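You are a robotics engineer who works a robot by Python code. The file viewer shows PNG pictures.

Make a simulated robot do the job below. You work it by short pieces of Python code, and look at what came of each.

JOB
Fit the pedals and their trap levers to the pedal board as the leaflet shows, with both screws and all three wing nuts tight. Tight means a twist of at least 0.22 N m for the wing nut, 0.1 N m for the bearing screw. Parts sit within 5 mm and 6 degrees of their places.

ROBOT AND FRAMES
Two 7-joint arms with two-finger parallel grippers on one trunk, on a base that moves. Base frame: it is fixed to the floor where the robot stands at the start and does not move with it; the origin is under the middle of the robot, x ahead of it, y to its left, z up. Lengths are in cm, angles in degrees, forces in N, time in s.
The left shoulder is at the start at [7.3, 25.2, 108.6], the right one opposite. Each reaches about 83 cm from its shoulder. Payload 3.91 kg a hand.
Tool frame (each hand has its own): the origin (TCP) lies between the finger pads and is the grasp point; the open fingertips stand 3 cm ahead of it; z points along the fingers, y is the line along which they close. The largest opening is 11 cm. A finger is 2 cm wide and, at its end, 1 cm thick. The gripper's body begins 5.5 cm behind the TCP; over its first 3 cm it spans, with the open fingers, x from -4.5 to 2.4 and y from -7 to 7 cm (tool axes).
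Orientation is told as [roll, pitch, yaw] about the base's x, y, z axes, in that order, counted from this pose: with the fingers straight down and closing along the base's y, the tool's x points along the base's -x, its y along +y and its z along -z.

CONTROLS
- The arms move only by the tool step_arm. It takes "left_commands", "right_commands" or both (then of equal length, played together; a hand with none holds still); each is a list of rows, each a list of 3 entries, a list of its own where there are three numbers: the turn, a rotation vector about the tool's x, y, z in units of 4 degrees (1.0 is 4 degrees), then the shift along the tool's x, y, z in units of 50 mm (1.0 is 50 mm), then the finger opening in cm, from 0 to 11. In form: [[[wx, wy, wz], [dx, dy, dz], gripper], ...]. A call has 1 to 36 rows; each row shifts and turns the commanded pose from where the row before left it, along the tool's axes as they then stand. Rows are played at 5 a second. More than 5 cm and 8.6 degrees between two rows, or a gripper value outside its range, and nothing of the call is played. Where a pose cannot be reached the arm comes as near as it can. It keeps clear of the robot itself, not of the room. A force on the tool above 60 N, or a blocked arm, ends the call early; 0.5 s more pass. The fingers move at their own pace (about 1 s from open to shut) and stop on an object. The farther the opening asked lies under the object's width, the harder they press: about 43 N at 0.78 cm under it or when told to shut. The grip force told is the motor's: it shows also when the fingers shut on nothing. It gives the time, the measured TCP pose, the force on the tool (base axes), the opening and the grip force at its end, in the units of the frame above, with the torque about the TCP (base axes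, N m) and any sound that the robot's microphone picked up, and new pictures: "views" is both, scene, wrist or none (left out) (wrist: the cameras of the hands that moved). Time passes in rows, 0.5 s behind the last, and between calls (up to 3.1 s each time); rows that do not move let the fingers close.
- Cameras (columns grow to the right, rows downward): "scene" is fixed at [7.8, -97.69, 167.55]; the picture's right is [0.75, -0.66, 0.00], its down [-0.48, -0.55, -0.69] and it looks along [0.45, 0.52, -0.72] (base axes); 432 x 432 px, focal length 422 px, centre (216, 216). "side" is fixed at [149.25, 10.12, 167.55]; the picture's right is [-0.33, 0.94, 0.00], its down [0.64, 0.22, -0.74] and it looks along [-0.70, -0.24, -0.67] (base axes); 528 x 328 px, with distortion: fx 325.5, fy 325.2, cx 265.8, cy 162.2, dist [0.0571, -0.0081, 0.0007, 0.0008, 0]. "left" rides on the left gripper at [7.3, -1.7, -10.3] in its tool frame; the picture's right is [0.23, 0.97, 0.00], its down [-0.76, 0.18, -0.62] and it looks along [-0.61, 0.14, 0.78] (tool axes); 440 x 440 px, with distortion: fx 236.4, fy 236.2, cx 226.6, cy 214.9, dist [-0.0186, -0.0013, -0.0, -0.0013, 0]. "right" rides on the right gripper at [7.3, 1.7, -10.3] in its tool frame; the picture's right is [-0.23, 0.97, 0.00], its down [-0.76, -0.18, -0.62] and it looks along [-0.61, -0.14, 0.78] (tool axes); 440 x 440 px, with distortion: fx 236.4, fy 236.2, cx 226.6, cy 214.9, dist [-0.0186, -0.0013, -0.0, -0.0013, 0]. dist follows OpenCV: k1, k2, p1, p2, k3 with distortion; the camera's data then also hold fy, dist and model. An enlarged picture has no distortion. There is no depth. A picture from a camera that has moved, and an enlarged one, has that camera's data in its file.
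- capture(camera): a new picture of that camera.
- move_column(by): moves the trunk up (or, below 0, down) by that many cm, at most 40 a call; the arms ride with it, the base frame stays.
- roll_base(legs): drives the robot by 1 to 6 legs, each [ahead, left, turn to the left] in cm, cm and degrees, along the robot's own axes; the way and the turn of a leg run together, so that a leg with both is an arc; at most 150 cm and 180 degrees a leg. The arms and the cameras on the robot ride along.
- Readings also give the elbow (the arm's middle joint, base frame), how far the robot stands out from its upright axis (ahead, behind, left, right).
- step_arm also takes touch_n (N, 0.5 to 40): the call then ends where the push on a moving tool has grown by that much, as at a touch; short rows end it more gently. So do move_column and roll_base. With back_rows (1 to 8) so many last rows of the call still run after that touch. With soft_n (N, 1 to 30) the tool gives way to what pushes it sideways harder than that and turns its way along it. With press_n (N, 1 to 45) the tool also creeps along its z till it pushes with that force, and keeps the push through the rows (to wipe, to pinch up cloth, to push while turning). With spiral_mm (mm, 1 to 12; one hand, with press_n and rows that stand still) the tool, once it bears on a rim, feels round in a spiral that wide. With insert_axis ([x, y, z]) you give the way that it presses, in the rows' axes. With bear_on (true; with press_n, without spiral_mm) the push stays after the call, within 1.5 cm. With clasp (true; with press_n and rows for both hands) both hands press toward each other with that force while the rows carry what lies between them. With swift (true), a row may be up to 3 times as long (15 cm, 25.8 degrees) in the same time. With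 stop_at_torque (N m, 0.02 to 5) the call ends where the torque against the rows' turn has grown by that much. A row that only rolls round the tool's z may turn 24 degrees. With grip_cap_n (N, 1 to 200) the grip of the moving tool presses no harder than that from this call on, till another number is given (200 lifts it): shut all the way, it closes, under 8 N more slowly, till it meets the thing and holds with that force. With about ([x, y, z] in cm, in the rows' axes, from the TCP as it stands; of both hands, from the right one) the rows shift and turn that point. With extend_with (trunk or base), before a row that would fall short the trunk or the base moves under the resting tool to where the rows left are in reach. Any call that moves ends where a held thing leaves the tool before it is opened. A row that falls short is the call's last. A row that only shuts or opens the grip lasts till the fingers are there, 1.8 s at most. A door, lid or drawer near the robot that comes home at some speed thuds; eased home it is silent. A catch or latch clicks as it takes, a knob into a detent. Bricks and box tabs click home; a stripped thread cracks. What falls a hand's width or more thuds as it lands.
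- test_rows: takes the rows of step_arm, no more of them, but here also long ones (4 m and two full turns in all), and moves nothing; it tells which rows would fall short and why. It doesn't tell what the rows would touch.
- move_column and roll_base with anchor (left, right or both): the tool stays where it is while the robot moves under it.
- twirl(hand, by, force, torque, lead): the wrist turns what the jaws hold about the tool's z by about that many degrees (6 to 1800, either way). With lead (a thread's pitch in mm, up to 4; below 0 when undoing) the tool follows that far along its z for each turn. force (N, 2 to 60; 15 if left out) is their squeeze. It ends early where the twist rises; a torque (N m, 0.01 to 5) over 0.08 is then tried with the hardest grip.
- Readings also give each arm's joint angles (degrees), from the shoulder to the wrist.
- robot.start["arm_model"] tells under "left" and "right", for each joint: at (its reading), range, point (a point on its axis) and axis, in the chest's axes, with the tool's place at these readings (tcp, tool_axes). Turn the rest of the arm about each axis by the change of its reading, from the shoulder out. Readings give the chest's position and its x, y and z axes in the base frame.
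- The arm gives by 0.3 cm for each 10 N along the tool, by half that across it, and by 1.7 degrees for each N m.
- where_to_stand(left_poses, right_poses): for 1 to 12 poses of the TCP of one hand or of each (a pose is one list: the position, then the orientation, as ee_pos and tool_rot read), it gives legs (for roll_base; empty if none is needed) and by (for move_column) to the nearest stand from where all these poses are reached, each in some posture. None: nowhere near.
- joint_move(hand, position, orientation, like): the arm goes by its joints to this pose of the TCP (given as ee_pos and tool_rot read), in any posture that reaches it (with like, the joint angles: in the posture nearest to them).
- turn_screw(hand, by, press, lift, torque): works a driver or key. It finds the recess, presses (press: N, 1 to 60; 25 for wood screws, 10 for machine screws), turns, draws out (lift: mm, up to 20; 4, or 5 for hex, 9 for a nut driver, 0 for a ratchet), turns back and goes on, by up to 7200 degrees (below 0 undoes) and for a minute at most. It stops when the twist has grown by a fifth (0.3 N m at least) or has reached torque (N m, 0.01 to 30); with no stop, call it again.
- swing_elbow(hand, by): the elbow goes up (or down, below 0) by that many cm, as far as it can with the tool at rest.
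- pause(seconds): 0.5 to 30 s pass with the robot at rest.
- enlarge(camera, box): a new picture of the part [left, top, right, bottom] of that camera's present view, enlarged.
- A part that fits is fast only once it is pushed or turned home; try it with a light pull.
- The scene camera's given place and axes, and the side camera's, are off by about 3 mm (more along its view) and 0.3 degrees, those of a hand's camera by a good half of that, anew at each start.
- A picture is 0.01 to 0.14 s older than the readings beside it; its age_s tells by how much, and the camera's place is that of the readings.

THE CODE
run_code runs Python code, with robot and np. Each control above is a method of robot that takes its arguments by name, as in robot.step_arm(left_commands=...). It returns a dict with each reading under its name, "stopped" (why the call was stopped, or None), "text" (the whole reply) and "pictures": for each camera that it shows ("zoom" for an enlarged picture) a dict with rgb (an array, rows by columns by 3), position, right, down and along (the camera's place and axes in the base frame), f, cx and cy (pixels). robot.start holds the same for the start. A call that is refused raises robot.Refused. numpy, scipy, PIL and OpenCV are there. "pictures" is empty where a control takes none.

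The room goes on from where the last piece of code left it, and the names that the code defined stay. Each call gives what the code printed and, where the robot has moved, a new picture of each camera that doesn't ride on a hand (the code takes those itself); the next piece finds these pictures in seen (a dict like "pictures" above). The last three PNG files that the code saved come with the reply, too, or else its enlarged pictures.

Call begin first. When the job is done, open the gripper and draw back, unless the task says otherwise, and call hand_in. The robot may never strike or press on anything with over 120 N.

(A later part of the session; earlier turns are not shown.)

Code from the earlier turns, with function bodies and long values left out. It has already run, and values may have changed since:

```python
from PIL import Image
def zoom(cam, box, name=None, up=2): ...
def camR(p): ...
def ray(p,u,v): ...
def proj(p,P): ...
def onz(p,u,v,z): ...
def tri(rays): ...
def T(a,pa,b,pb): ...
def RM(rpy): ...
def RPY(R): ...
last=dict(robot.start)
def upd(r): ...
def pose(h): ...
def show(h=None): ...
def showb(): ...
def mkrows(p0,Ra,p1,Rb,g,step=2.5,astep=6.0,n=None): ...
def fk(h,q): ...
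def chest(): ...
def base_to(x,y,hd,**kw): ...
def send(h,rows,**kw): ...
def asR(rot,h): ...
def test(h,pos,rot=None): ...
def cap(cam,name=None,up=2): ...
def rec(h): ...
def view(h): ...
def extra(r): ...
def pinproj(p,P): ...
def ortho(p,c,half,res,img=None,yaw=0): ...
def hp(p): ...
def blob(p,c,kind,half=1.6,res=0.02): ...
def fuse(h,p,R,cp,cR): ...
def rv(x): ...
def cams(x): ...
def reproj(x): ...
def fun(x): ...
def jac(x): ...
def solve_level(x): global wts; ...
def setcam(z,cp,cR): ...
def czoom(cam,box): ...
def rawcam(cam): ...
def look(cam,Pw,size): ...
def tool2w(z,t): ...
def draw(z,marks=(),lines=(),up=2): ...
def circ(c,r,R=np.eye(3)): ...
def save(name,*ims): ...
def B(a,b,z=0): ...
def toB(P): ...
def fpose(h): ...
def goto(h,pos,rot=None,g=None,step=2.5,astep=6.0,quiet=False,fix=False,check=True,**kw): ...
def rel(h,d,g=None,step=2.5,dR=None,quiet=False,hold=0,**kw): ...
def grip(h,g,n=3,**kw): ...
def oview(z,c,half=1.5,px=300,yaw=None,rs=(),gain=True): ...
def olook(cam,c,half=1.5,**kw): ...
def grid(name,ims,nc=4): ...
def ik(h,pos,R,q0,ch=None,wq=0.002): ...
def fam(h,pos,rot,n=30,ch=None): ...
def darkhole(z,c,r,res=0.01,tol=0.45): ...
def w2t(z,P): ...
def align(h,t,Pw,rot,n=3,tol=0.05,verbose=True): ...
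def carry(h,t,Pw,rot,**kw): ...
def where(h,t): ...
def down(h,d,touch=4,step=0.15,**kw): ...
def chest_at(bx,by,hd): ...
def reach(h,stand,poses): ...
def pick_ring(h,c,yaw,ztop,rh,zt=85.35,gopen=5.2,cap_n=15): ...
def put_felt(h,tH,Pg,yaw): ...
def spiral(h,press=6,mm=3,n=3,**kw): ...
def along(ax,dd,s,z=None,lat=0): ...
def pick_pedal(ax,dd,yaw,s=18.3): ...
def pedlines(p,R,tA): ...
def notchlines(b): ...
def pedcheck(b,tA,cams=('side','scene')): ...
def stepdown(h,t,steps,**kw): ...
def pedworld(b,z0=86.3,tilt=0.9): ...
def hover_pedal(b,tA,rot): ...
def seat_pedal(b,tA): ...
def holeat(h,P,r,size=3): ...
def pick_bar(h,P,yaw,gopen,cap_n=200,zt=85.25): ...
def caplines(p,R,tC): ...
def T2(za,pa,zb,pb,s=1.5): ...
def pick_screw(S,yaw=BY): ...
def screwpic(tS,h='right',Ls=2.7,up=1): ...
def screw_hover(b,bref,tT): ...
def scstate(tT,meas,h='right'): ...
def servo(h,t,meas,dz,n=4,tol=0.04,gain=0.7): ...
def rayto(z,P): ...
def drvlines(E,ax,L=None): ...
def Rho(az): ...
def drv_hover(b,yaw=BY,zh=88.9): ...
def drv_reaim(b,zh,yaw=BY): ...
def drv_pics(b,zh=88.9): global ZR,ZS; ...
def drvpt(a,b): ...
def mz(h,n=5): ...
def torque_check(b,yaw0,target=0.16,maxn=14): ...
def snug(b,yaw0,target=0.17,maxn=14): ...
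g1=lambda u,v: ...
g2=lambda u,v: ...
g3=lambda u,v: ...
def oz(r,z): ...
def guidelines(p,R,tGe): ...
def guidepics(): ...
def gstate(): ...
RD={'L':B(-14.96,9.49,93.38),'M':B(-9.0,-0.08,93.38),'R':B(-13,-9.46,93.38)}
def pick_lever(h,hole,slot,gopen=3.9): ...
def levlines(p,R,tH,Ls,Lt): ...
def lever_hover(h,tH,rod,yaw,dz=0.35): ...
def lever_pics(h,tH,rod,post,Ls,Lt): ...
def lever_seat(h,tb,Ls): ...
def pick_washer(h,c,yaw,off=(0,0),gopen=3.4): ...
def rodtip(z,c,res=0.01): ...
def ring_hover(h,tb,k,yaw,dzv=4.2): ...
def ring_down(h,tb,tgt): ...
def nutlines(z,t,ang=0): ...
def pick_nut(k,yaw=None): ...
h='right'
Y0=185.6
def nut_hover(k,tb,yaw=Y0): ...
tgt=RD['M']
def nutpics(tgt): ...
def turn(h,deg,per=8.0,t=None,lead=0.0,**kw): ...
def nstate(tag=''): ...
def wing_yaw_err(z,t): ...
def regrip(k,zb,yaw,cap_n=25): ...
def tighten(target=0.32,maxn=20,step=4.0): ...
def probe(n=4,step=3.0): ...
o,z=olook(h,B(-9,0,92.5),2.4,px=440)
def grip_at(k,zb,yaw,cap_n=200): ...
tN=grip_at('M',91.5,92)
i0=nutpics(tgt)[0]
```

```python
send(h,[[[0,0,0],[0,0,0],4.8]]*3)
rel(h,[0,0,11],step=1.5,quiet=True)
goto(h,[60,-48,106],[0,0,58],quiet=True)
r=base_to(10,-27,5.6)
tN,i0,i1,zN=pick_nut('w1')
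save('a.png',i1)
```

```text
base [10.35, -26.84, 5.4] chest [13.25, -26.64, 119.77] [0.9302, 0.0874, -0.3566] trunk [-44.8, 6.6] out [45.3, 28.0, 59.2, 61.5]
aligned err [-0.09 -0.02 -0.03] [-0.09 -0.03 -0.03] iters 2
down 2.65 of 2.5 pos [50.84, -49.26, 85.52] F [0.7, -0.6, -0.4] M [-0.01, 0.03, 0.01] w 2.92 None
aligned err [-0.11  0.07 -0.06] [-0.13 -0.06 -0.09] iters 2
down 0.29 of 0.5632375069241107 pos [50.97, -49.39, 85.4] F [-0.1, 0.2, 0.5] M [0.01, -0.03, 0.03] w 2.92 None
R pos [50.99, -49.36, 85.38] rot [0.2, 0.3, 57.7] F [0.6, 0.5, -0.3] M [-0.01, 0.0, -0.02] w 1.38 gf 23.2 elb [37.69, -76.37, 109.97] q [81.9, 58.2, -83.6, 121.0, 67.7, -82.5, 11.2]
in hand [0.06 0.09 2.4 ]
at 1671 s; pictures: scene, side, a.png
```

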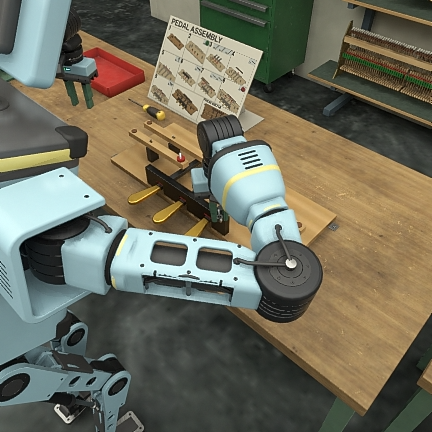

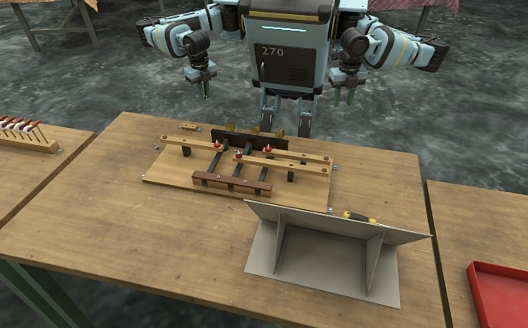

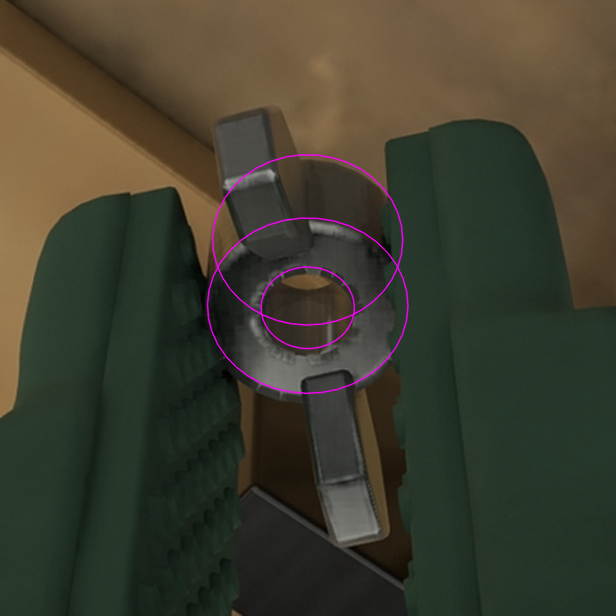

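```python
tN=np.array([0.0,-0.02,2.36]);tb=tN+[0,0,1.0]
goto(h,[56,-48,106],[0,0,140],quiet=True)
r=base_to(14,-14,5.6)
save('a.png',*nut_hover('L',tb))
```

```text
base [14.28, -13.77, 5.3] chest [17.07, -13.61, 119.75] [0.9305, 0.0874, -0.3558] trunk [-44.9, 6.6] out [49.6, 28.0, 59.3, 57.3]
["right joints allow a turn about the tool's z of: [280.0, -60.0]"]
R pos [63.33, -18.75, 100.52] rot [0.0, 0.0, -174.4] F [1.1, -0.2, 1.0] M [-0.02, -0.04, -0.02] w 1.38 gf 22.9 elb [53.36, -47.69, 115.62] q [103.4, 26.0, -79.5, 98.0, 84.3, -98.0, -109.3]
at 1679 s; pictures: scene, side, a.png
```

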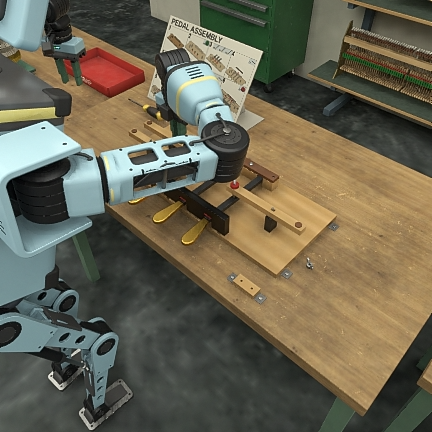

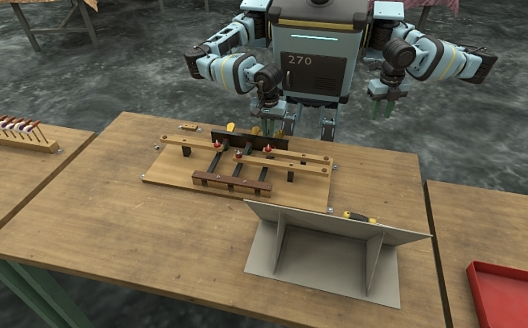

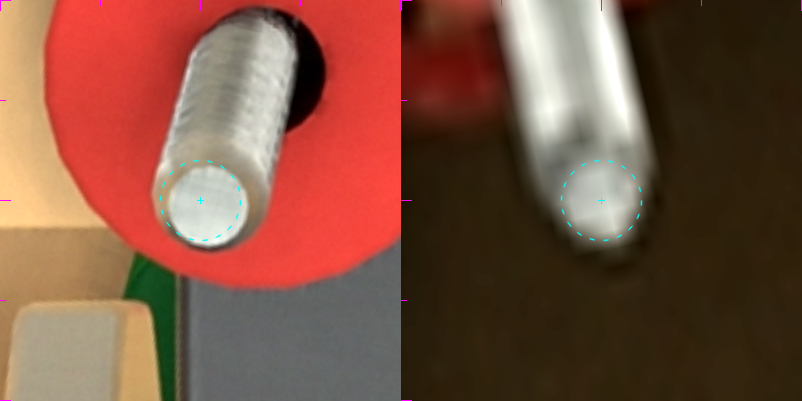

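```python
RD['L']=B(-14.95,9.41,93.38);tgt=RD['L']
def nut_on(tgt):
    carry(h,tb,tgt+[0,0,0.35],[0,0,Y0],step=1,quiet=True)
    align(h,tb,tgt+[0,0,0.3],[0,0,Y0],n=3)
    r=down(h,2.0,touch=3,step=0.08);w=where(h,tb);print(toB(w));return w
w=nut_on(tgt)
i0=nutpics(tgt)[0]
if w[2]<92.05:
    r=turn(h,180,t=tN,press_n=3,stop_at_torque=0.15);nstate()
save('a.png',i0,*nutpics(tgt))
```

```text
aligned err [ 0.24  0.01 -0.03] [ 0.08  0.05 -0.02] iters 3
  >> stopped in row 25 (right hand): the force on the tool changed by as much as was asked; the commanded pose now lies on the row's line, as far along as the tool got
down 1.71 of 2.0 pos [63.29, -18.6, 95.31] F [-0.6, 0.0, 0.5] M [-0.06, 0.01, -0.05] w 1.38 stopped in row 25 (right hand): the force on the tool changed by as much as was asked; the commanded pose now lies on the row's line, as far along as the tool got
[-15.06   9.46  91.91]
 nut [-15.01   9.36  91.8 ] rot [0.0, -0.3, 5.0] F [1.9, 0.2, 2.7] M [-0.01, -0.02, 0.02] w 1.37
at 1693 s; pictures: scene, side, a.png
```

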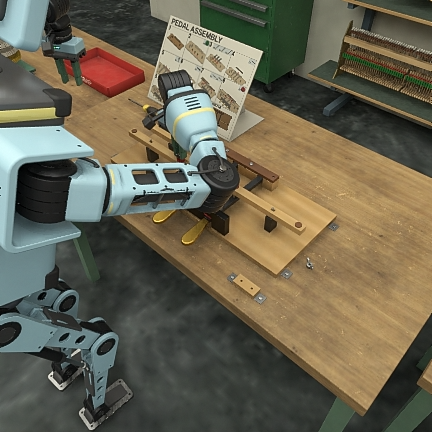

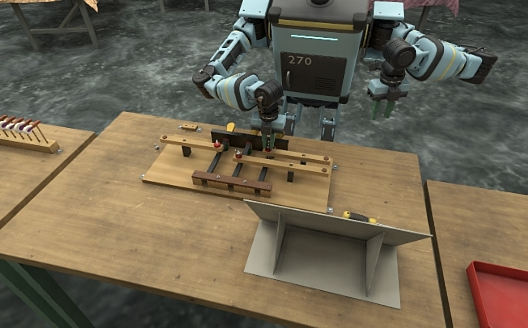

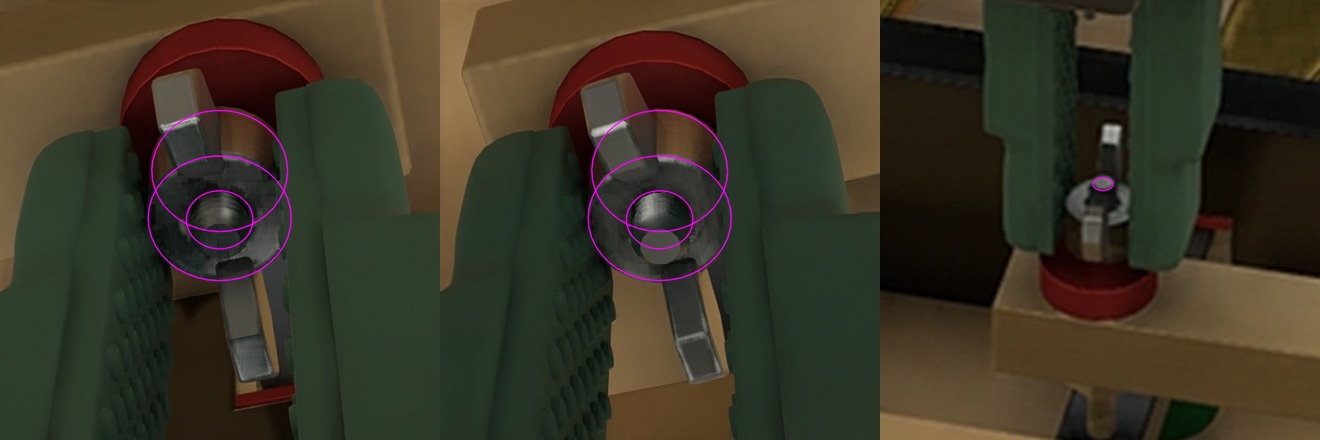

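```python
def rundown(k,zb,nmax=8):
    global tN,tb
    for i in range(nmax):
        tN=regrip(k,zb,Y0+2);tb=tN+[0,0,1]
        r=turn(h,180,per=8 if i<5 else 5,t=tN,lead=0.1,press_n=2,stop_at_torque=0.15);zb=max(91.5,zb-0.05);nstate(i)
        if r['stopped']: break
        if last['right_elbow'][2]<103: print('elbow low',last['right_elbow']);break
    print(last['right_elbow']);return zb
RD['L']=B(-14.97,9.41,93.38)
zb=rundown('L',91.82)
save('a.png',*nutpics(tgt))
```

```text
0 nut [-15.08   9.37  91.73] rot [0.0, -0.1, 7.4] F [-0.6, 0.8, 1.6] M [-0.01, 0.0, 0.01] w 1.38
1 nut [-15.01   9.38  91.65] rot [-0.2, -0.2, 7.6] F [-1.8, 1.8, -0.2] M [0.07, 0.07, 0.01] w 1.42
2 nut [-15.07   9.33  91.67] rot [0.1, -0.1, 7.6] F [0.3, 0.7, 0.6] M [0.02, -0.05, -0.02] w 1.3
3 nut [-15.11   9.34  91.71] rot [0.0, -0.4, 7.4] F [-0.4, -0.5, 0.1] M [0.04, 0.03, 0.03] w 1.32
4 nut [-15.11   9.47  91.55] rot [0.2, 0.0, 7.6] F [0.6, 0.7, 3.3] M [-0.05, 0.03, -0.01] w 1.31
5 nut [-15.02   9.38  91.47] rot [0.0, -0.1, 7.7] F [-0.5, 1.0, 2.3] M [0.01, 0.03, 0.04] w 1.31
6 nut [-15.07   9.39  91.56] rot [0.0, -0.1, 7.7] F [-1.1, 1.4, 2.2] M [0.07, 0.18, 0.12] w 1.32
  >> stopped in row 4 (right hand): the torque grew by the amount asked; the commanded pose is now the measured one
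7 nut [-15.03   9.44  91.44] rot [0.3, 0.3, 173.5] F [0.5, -0.1, 0.7] M [-0.01, 0.0, -0.05] w 1.31
[52.85, -47.44, 112.33]
at 1795 s; pictures: scene, side, a.png
```

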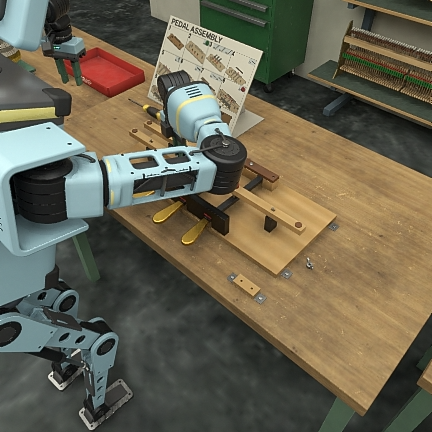

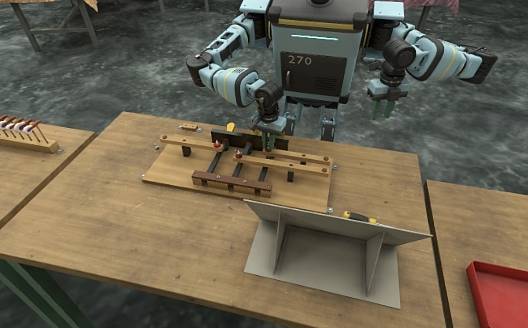

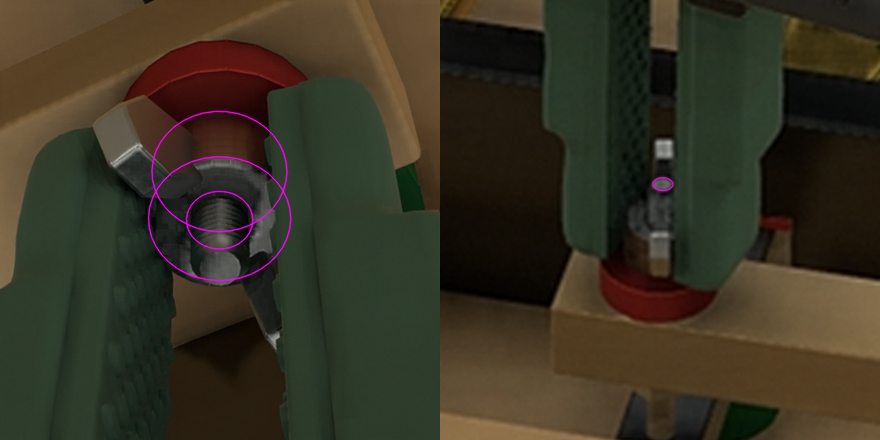

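```python
def tighten2(target=0.345,maxn=34,step=4.5):
    send(h,[[[0,0,0],[0,0,0],0.0]]*3,grip_cap_n=200);v=[];ys=[]
    for i in range(maxn):
        r=send(h,[[[0,0,step/8],[0,0,0],0.0]]*2,about=[float(tN[0]),0.0,0.0]);extra(r)
        v.append(last['right_moment'][2]);ys.append(last['right_tool_rot'][2])
        if r['stopped'] or 'reach' in r['text'] or (len(v)>=3 and np.mean(v[-3:])>target) or v[-1]>target+0.12: break
    print('yaw',ys[0],'->',ys[-1],'twist',v,'F',last['right_force'],'w',last['right_grip_width']);return v
rel(h,[0,0,0.08],quiet=True)
v=tighten2()
save('a.png',*nutpics(tgt))
```

```text
yaw 169.2 -> 66.3 twist [0.16, 0.04, 0.12, 0.15, 0.15, 0.24, 0.17, 0.19, 0.2, 0.25, 0.22, 0.26, 0.22, 0.29, 0.22, 0.25, 0.3, 0.3, 0.33, 0.25, 0.3, 0.35, 0.32, 0.37] F [-1.7, 1.1, -3.0] w 1.31
at 1813 s; pictures: scene, side, a.png
```

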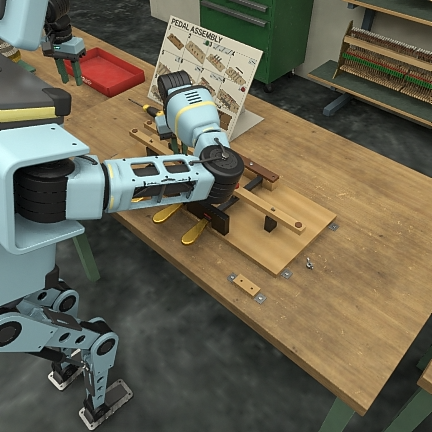

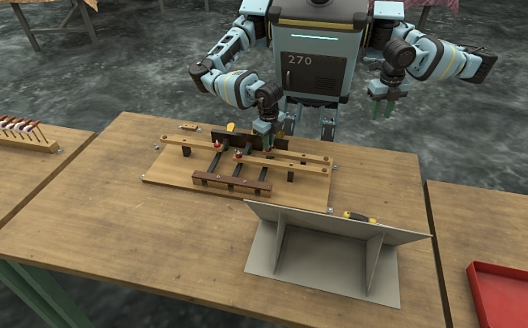

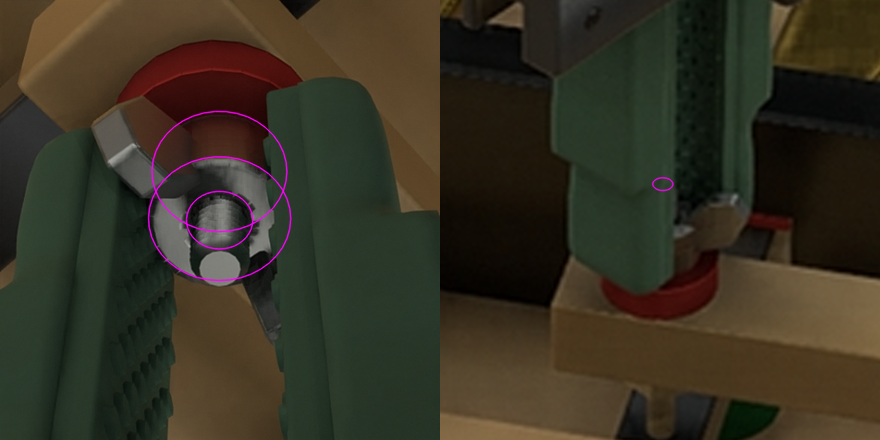

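```python
probe(2,4)
send(h,[[[0,0,0],[0,0,0],4.8]]*3)
rel(h,[0,0,11],step=1.5,quiet=True)
goto(h,[62,-38,106],[0,0,120],quiet=True)
r=base_to(16,-28,5.6)
goto(h,[67,-64,104],[0,0,190],quiet=True)
print(test(h,[67.65,-64.64,85.2],[0,0,228])['text'])
reach(h,last['robot x, y, heading'],[[67.65,-64.64,85.2,0,0,228]])
tN,i0,i1,zN=pick_nut('w2',228)
save('a.png',i0,i1)
```

```text
yaw 62.3 M [-0.03, 0.04, 0.38] F [-2.0, 2.1, -1.9] w 1.31
yaw 58.3 M [0.04, 0.01, 0.38] F [-0.3, -0.4, 0.0] w 1.31
base [15.55, -28.55, 5.3] chest [18.68, -28.09, 119.7] [0.9298, 0.0863, -0.3577] trunk [-44.8, 6.7] out [51.7, 28.0, 59.2, 58.6]
right hand would fall short: row 4, 5, 6, 7 (row 4: joint 7 at its end (1 is at the shoulder); short by 0.6 cm and 1.0 degrees; another posture of the arm reaches the last pose; with extend_with the robot looks for a place from which the rows are in reach)
   [67.65, -64.64, 85.2, 0, 0, 228] err 4.43 [ 131.   52. -147.  102.   87.  -48. -172.] elb [ 46. -76. 124.]
Traceback (most recent call last):
  File "code138", line 10, in <module>
    tN,i0,i1,zN=pick_nut('w2',228)
                ~~~~~~~~^^^^^^^^^^
  File "code121", line 9, in pick_nut
    goto(h,P+[0,0,14],[0,0,yaw],g=2.9,quiet=True)
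    ~~~~^^^^^^^^^^^^^^^^^^^^^^^^^^^^^^^^^^^^^^^^^
  File "code19", line 14, in goto
    if 'every row' not in t: raise RuntimeError('unreachable '+t)
                             ^^^^^^^^^^^^^^^^^^^^^^^^^^^^^^^^^^^^
RuntimeError: unreachable right hand would fall short: row 4, 5, 6 (row 4: joint 7 at its end (1 is at the shoulder); short by 0.6 cm and 5.0 degrees; another posture of the arm reaches the last pose; with extend_with the robot looks for a place from which the rows are in reach)
at 1826 s; pictures: scene, side
```

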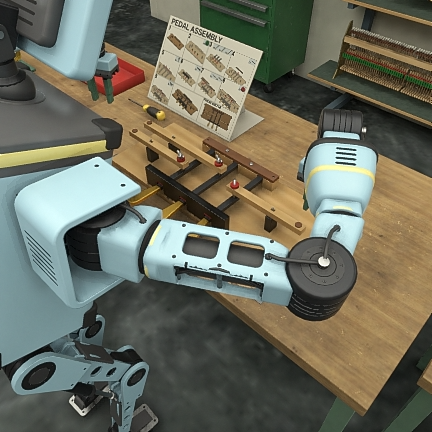

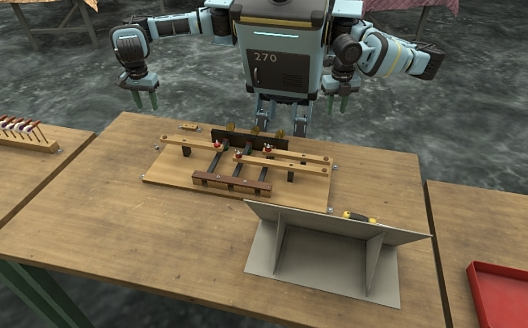

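```python
goto(h,[67,-64,104],[0,0,60],quiet=True,astep=8)
goto(h,[67,-64,104],[0,0,-60],quiet=True,astep=8)
print(test(h,[67.65,-64.64,85.2],[0,0,-117.1])['text'])
tN,i0,i1,zN=pick_nut('w2',-117.1)
save('a.png',i0,i1)
```

```text
every row is in reach
aligned err [-0.    0.08 -0.12] [0.03 0.07 0.08] iters 2
down 2.54 of 2.5 pos [67.71, -64.57, 85.78] F [-0.1, -1.0, -0.3] M [0.0, 0.01, 0.01] w 2.9 None
aligned err [ 0.08 -0.14  0.04] [ 0.01  0.04 -0.39] iters 2
down 0.53 of 0.463899730762634 pos [67.55, -64.71, 85.16] F [-0.5, 0.3, 0.1] M [-0.02, -0.02, 0.01] w 2.9 None
R pos [67.55, -64.71, 85.15] rot [0.0, 0.0, -116.7] F [-0.1, 0.6, 0.4] M [0.0, 0.01, -0.05] w 1.38 gf 24.7 elb [41.66, -79.51, 111.64] q [84.4, 63.1, -79.6, 93.0, 77.3, -77.3, 152.2]
in hand [0.08 0.11 2.18]
at 1850 s; pictures: scene, side, a.png
```

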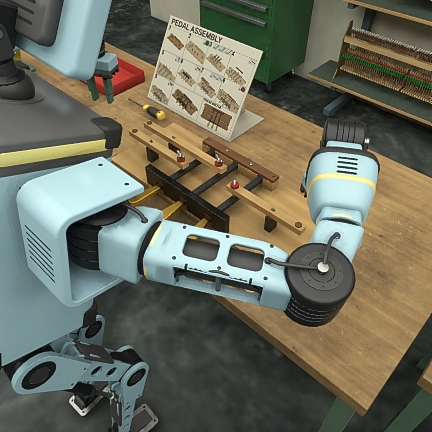

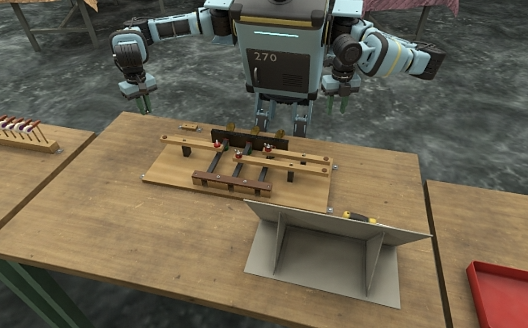

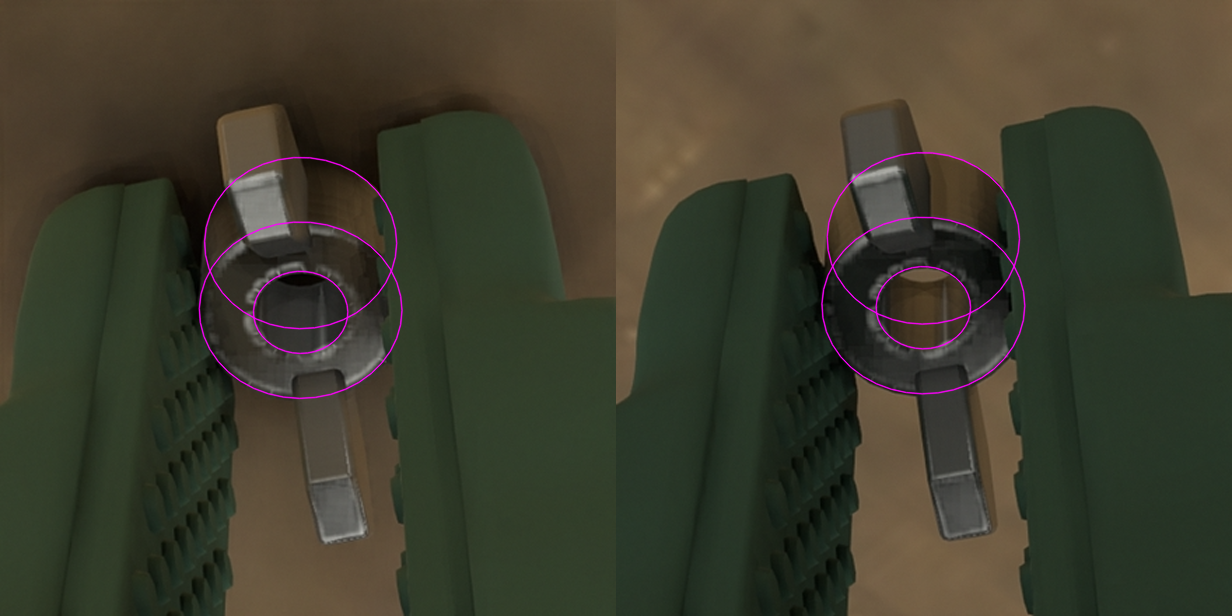

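```python
import inspect
h='right'
print(tN, RD)
show(h) if False else print(pose(h))
```

```text
[0.08 0.   2.18] {'L': array([ 63.41, -18.58,  93.38]), 'M': array([ 70.28, -27.42,  93.38]), 'R': array([ 67.27, -37.2 ,  93.38])}
(array([ 67.45, -65.  , 102.06]), array([[ 0.45,  0.89,  0.  ],
       [ 0.89, -0.45,  0.  ],
       [ 0.  ,  0.  , -1.  ]]))
at 1850 s; pictures: none, as the robot has not moved
```

```python
tb=tN+np.array([0,0,1.0])
goto(h,[66,-60,106],[0,0,-60])
goto(h,[64,-56,106],[0,0,40])
goto(h,[64,-52,106],[0,0,140])
save('a.png',*nut_hover('R',tb))
print(last['right_grip_width'],last['right_elbow'])
```

```text
R pos [66.05, -59.67, 105.98] rot [0.0, 0.1, -60.3] F [-0.7, 0.0, -0.5] M [0.0, 0.04, 0.03] w 1.38 gf 24.3 elb [43.74, -79.24, 117.93] q [103.4, 62.3, -70.1, 104.1, 89.9, -103.7, 106.7]
R pos [64.18, -56.22, 105.96] rot [0.2, 0.1, 40.2] F [0.0, -0.2, 0.1] M [0.0, 0.02, -0.03] w 1.38 gf 25.1 elb [44.19, -78.45, 117.56] q [103.8, 60.5, -71.1, 109.5, 91.3, -103.3, 13.8]
R pos [63.77, -51.93, 105.97] rot [0.1, 0.0, 140.1] F [-0.3, -0.7, -0.9] M [0.03, 0.01, -0.04] w 1.38 gf 24.6 elb [46.73, -76.39, 117.31] q [104.5, 54.9, -71.2, 110.6, 91.3, -104.2, -79.6]
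["right joints allow a turn about the tool's z of: [290.0, -50.0]"]
R pos [67.22, -37.2, 100.35] rot [0.0, 0.3, -174.6] F [0.1, 0.1, -0.5] M [0.0, 0.03, -0.03] w 1.38 gf 24.5 elb [53.75, -64.94, 115.86] q [105.0, 31.7, -80.7, 97.6, 85.2, -96.5, -114.8]
1.38 [53.75, -64.94, 115.86]
at 1864 s; pictures: scene, side, a.png
```

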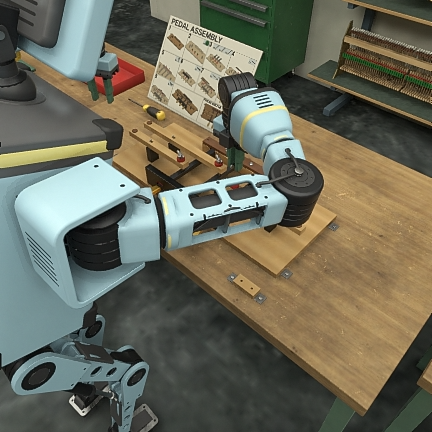

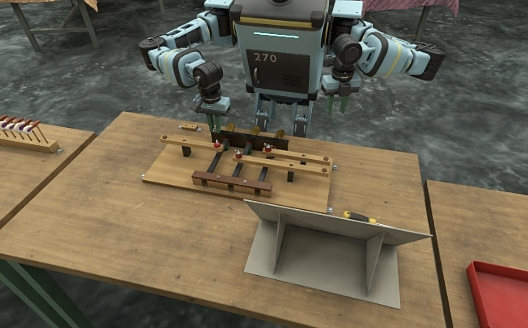

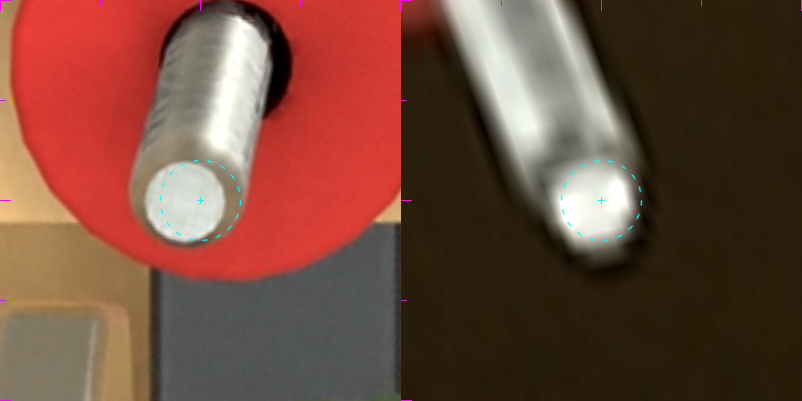

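```python
RD['R']=B(-12.95,-9.45,93.38);tgt=RD['R']
w=nut_on(tgt);nstate()
save('a.png',*nutpics(tgt)) if isinstance(nutpics.__call__,object) and False else None
```

```text
aligned err [-0.03 -0.02 -0.07] [ 0.2  -0.07 -0.18] iters 3
  >> stopped in row 25 (right hand): the force on the tool changed by as much as was asked; the commanded pose now lies on the row's line, as far along as the tool got
down 1.83 of 2.0 pos [67.05, -37.18, 95.08] F [-0.2, -0.1, 0.3] M [0.0, -0.03, -0.02] w 1.38 stopped in row 25 (right hand): the force on the tool changed by as much as was asked; the commanded pose now lies on the row's line, as far along as the tool got
[-12.97  -9.43  91.94]
 nut [-12.97  -9.43  91.94] rot [0.0, 0.4, -174.5] F [-0.2, -0.1, 0.3] M [0.0, -0.03, -0.02] w 1.38
at 1872 s; pictures: scene, side
```

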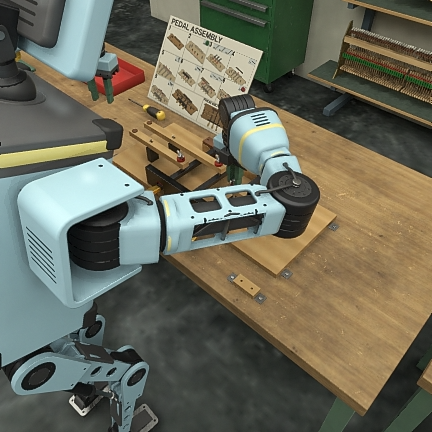

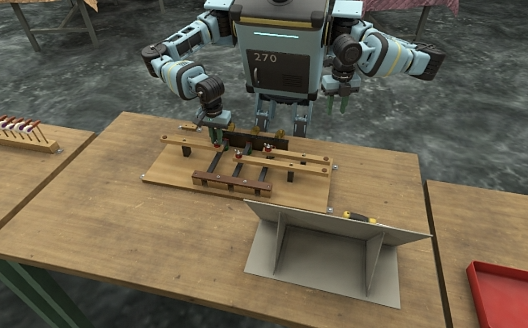

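```python
r=turn(h,180,t=tN,press_n=3,stop_at_torque=0.15);nstate();print(r['stopped'])
save('a.png',*nutpics(tgt))
```

```text
nut [-13.01  -9.42  91.99] rot [0.3, 0.0, 5.4] F [-3.4, -1.1, 3.2] M [-0.06, 0.08, 0.03] w 1.38
None
at 1877 s; pictures: scene, side, a.png
```

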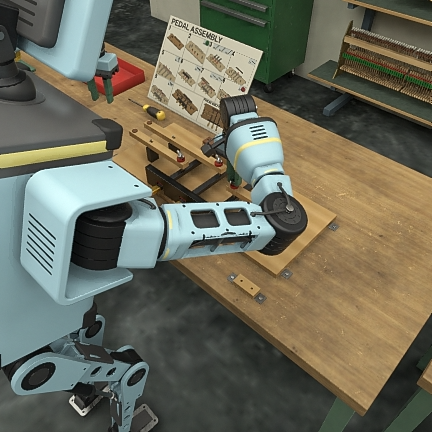

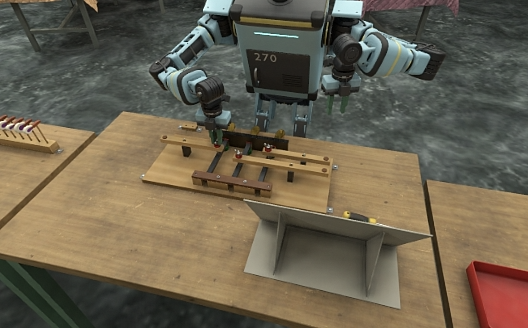

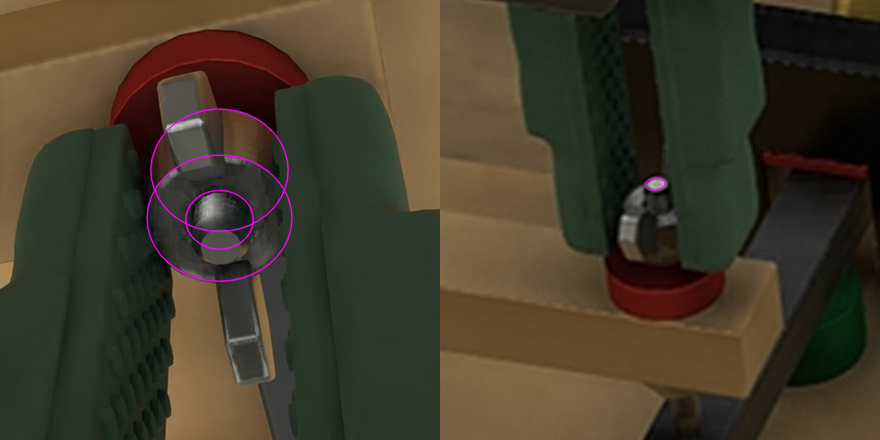

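```python
zb=rundown('R',91.82)
print(zb);save('a.png',*nutpics(tgt))
```

```text
0 nut [-13.02  -9.48  91.77] rot [0.2, 0.1, 7.3] F [0.3, 0.5, 0.9] M [0.0, -0.04, 0.03] w 1.39
1 nut [-13.06  -9.38  91.7 ] rot [0.2, 0.0, 7.3] F [-1.4, -1.3, 2.8] M [-0.04, 0.02, -0.07] w 1.39
2 nut [-13.02  -9.5   91.74] rot [0.5, 0.0, 7.5] F [-0.1, 0.7, 0.0] M [0.03, -0.03, 0.02] w 1.4
3 nut [-13.07  -9.55  91.69] rot [0.5, -0.2, 7.4] F [-2.1, 0.7, 1.8] M [0.04, 0.04, 0.03] w 1.38
4 nut [-13.16  -9.41  91.59] rot [0.1, 0.1, 7.1] F [-3.4, -1.4, 3.4] M [0.03, 0.12, 0.03] w 1.41
5 nut [-13.08  -9.42  91.44] rot [-0.2, 0.2, 7.6] F [0.0, -0.2, 2.1] M [0.0, 0.03, 0.03] w 1.38
6 nut [-13.04  -9.43  91.41] rot [0.0, 0.6, 8.2] F [-4.9, 0.3, 2.1] M [0.03, 0.0, 0.12] w 1.32
  >> stopped in row 5 (right hand): the torque grew by the amount asked; the commanded pose is now the measured one
7 nut [-13.05  -9.43  91.54] rot [0.0, -0.1, 166.6] F [1.0, 0.8, 0.8] M [0.03, 0.02, -0.08] w 1.32
[53.5, -64.71, 111.53]
91.5
at 1981 s; pictures: scene, side, a.png
```

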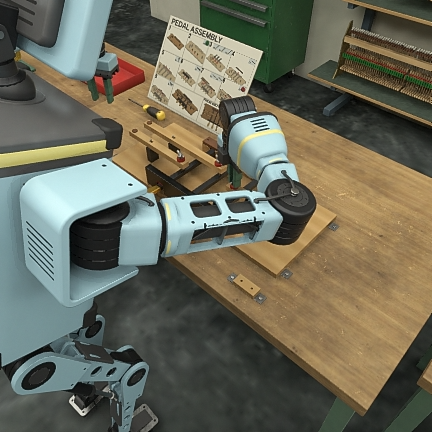

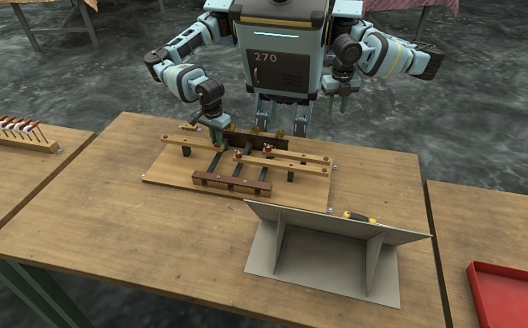

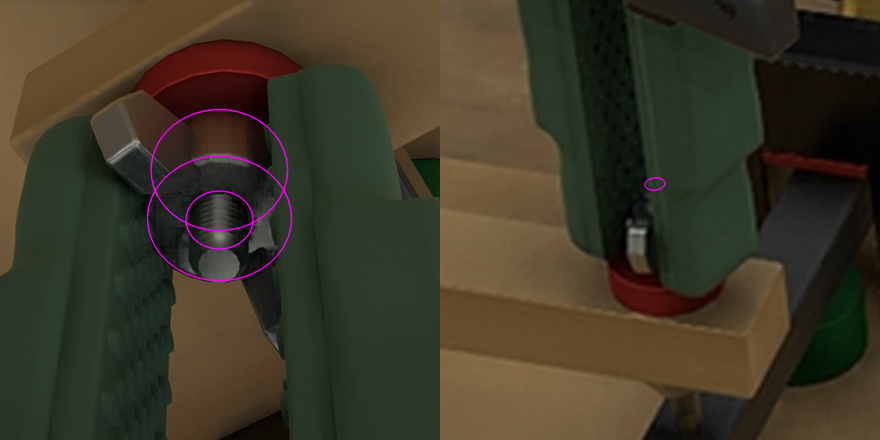

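```python
rel(h,[0,0,0.08])
v=tighten2()
nstate();save('a.png',*nutpics(tgt))
```

```text
R pos [67.24, -37.21, 94.66] rot [0.0, -0.1, 166.7] F [0.4, 0.6, -1.8] M [0.02, -0.06, 0.05] w 1.31 gf 24.1 elb [53.5, -64.71, 111.53] q [95.3, 30.9, -77.6, 96.4, 77.0, -95.4, -97.9]
yaw 162.7 -> 41.3 twist [0.17, 0.16, 0.18, 0.16, 0.19, 0.22, 0.17, 0.23, 0.18, 0.23, 0.26, 0.26, 0.22, 0.27, 0.25, 0.28, 0.29, 0.28, 0.31, 0.32, 0.34, 0.34, 0.3, 0.33, 0.34, 0.32, 0.37, 0.38] F [1.2, 1.3, -1.2] w 1.3
 nut [-12.97  -9.41  91.58] rot [0.0, -0.1, 41.3] F [1.2, 1.3, -1.2] M [0.03, -0.05, 0.38] w 1.3
at 2002 s; pictures: scene, side, a.png
```

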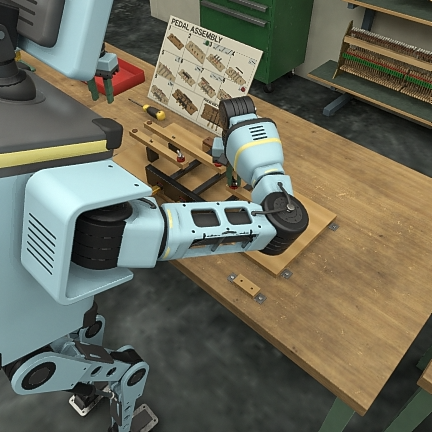

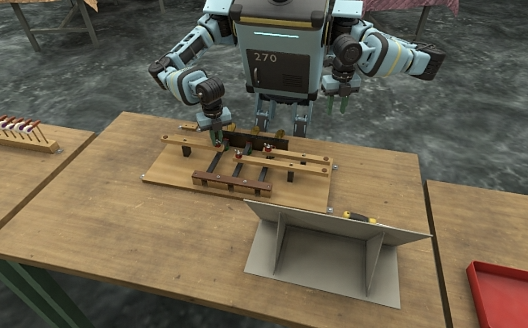

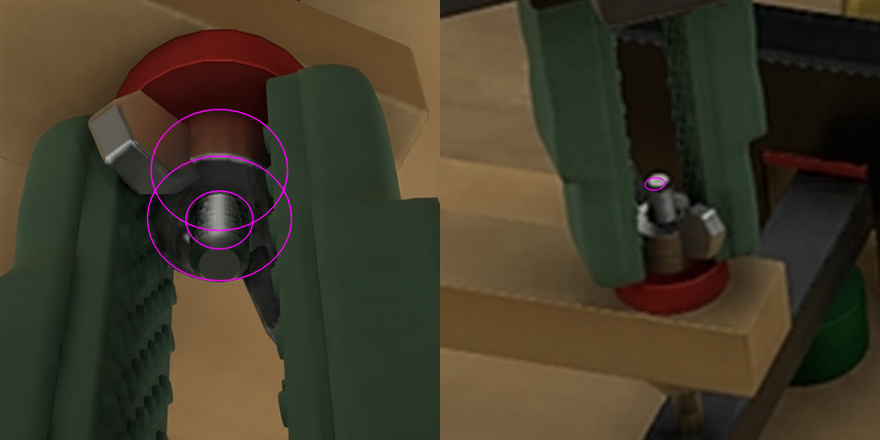

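```python
r=robot.pause(seconds=1.5);print(r['right_moment'],r['right_force'])
send(h,[[[0,0,0],[0,0,0],4.8]]*3)
rel(h,[0,0,12])
z1=look('side',B(-10,0,88),34)
print(type(z1), z1.keys() if isinstance(z1,dict) else '')
save('a.png',draw(z1,[],[],2))
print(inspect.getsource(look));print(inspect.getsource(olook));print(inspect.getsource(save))
```

```text
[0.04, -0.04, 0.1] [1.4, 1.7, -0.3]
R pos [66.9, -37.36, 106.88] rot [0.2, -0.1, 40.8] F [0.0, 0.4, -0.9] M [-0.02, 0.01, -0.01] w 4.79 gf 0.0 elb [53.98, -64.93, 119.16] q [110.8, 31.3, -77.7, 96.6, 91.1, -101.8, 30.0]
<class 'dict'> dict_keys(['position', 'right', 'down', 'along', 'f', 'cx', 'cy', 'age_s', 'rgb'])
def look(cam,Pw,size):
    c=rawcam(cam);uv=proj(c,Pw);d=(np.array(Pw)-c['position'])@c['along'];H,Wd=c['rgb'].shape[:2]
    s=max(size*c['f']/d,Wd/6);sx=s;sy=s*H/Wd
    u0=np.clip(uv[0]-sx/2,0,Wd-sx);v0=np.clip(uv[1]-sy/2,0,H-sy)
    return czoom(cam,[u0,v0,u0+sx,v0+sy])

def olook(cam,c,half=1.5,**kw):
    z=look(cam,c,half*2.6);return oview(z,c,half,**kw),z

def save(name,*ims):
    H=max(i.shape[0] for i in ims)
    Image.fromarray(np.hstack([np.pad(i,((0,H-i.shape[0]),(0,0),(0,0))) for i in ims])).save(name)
at 2007 s; pictures: scene, side, a.png
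```

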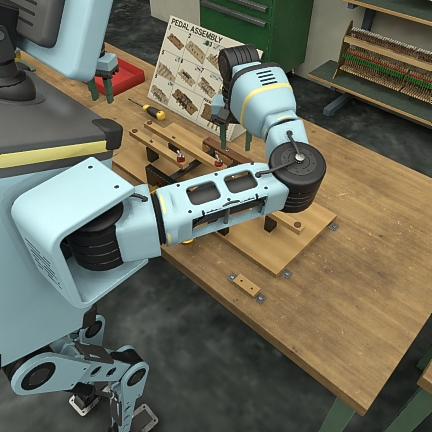

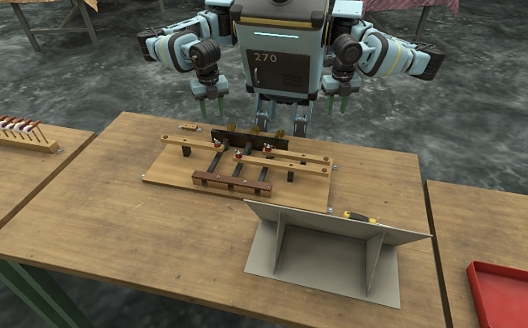

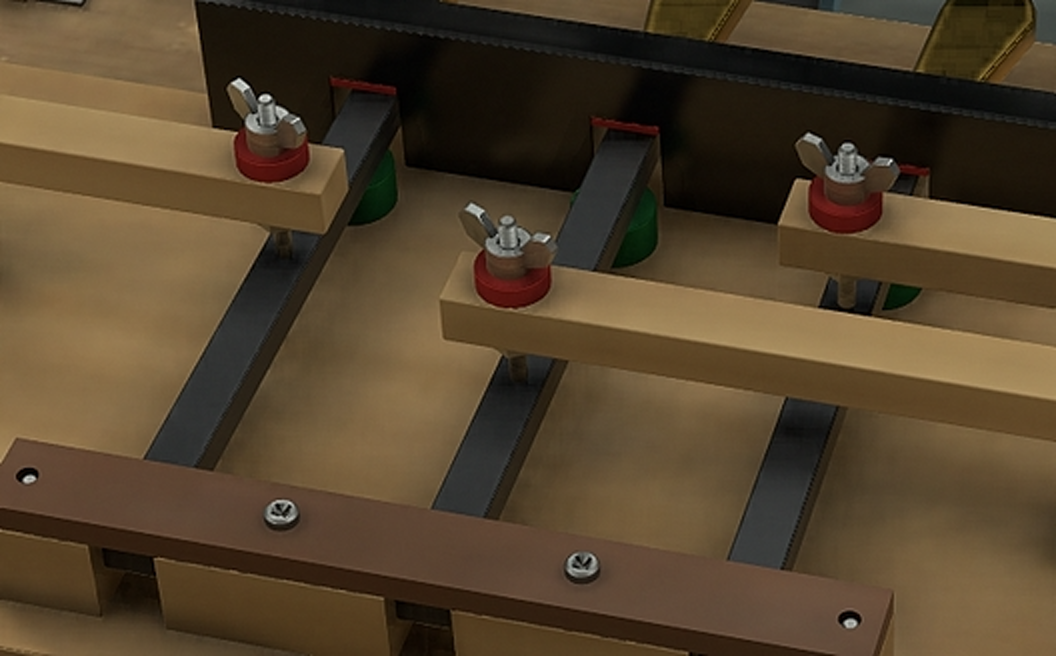

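```python
goto(h,[62,-50,110],[0,0,20],g=8)
print(pose('left')[0])
a=look('scene',np.array([96,0,97]),42)
b=look('side',B(-10,3,86),75)
save('a.png',draw(a,[],[],2));save('b.png',draw(b,[],[],2))
```

```text
R pos [61.9, -49.74, 109.95] rot [0.0, -0.2, 19.9] F [0.4, 0.0, -0.5] M [-0.02, 0.01, 0.03] w 7.97 gf 0.1 elb [47.41, -75.75, 121.25] q [115.8, 53.5, -77.4, 113.2, 99.0, -103.7, 46.4]
[ 53.2    1.99 107.95]
at 2008 s; pictures: scene, side, a.png, b.png
```

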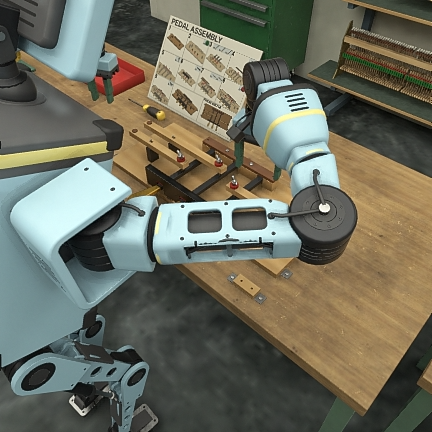

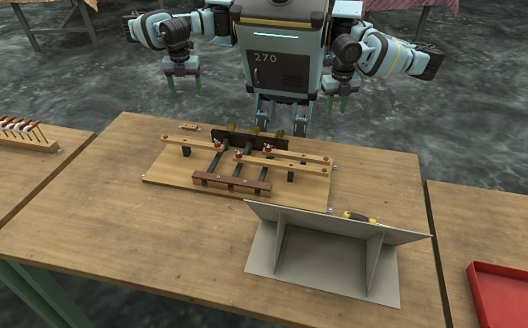

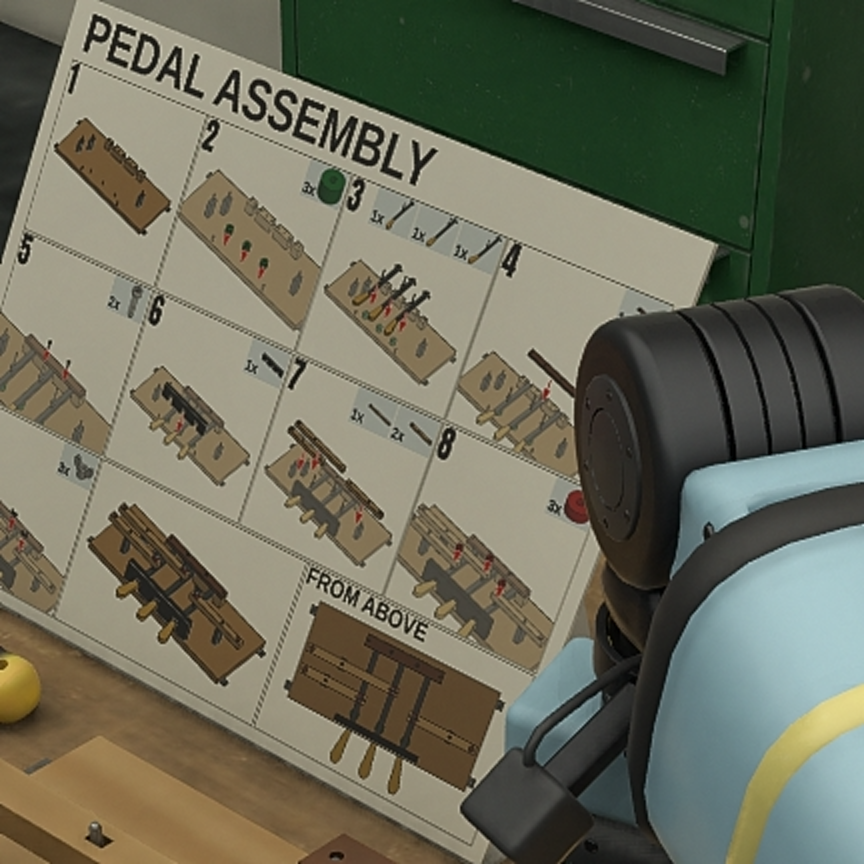

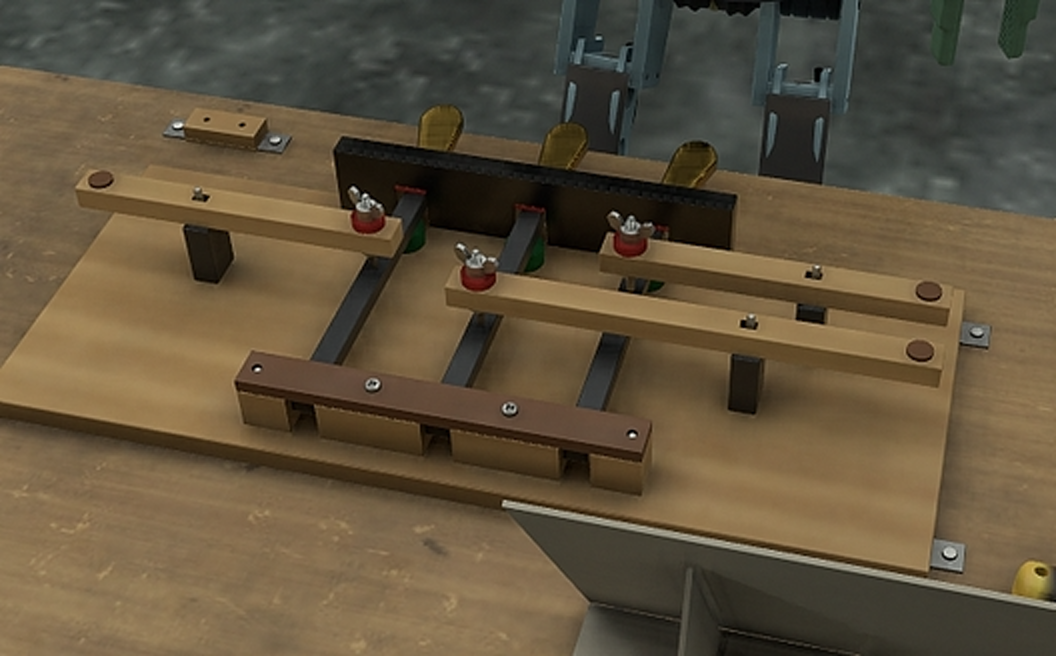

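```python
grip('right',10,3);grip('left',10,3)
r=robot.roll_base(legs=[[-22,0,0]]);print(r['stopped']);print(r['text'][:900])
a=czoom('scene',[185,85,257,157])
b=look('scene',B(-12,0,86),62)
save('a.png',draw(a,[],[],2));save('b.png',draw(b,[],[],2))
s0=robot.start['pictures']['side']['rgb'];s1=robot.capture(camera='side')['pictures']['side']['rgb']
Image.fromarray(np.vstack([s0,s1])).resize((1056,1312),Image.LANCZOS).save('c.png')
```

```text
R pos [61.92, -49.73, 109.96] rot [0.0, -0.1, 19.9] F [-0.3, 0.0, 0.1] M [0.0, -0.01, 0.0] w 10.0 gf 0.0 elb [47.41, -75.75, 121.25] q [115.8, 53.5, -77.4, 113.2, 99.0, -103.7, 46.4]
L pos [53.21, 1.98, 107.96] rot [-0.3, -0.1, 29.9] F [-1.0, 1.0, 0.3] M [-0.04, 0.04, 0.0] w 9.96 gf 0.1 elb [35.77, 25.8, 118.23] q [106.6, 58.4, -68.8, 122.7, -82.7, 105.4, -90.5]
None
time_s: 2013.0
left_ee_pos: [31.14, -0.14, 107.87]
left_tool_rot: [-0.3, 0.0, 29.8]
left_force: [0.6, 0.1, -0.4]
left_moment: [0.0, 0.04, 0.01]
left_grip_width: 9.96
left_grasp_force: 0.1
left_joint angles: [106.6, 58.4, -68.8, 122.7, -82.7, 105.4, -90.5]
left_elbow: [13.65, 24.02, 118.3]
right_ee_pos: [39.87, -51.77, 109.83]
right_tool_rot: [0.0, -0.1, 19.8]
right_force: [-0.2, -0.9, 0.5]
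right_moment: [-0.01, 0.06, 0.0]
right_grip_width: 10.0
right_grasp_force: 0.1
right_joint angles: [115.8, 53.5, -77.4, 113.2, 99.0, -103.7, 46.4]
right_elbow: [25.18, -77.75, 121.39]
trunk travel left (down, up): [-44.6, 6.9]
robot x, y, heading: [-5.89, -30.15, 5.1]
stands out: [49.0, 28.0, 59.3, 57.3]
chest position: [-3.18, -29.99, 119.44]
chest axes: [[0.928, 0.0832, -0.3633], [-0.0892, 0.996, 0.0], [0.3618, 0.0324, 0.9317]]
at 2013 s; pictures: scene, side, a.png, b.png, c.png
```

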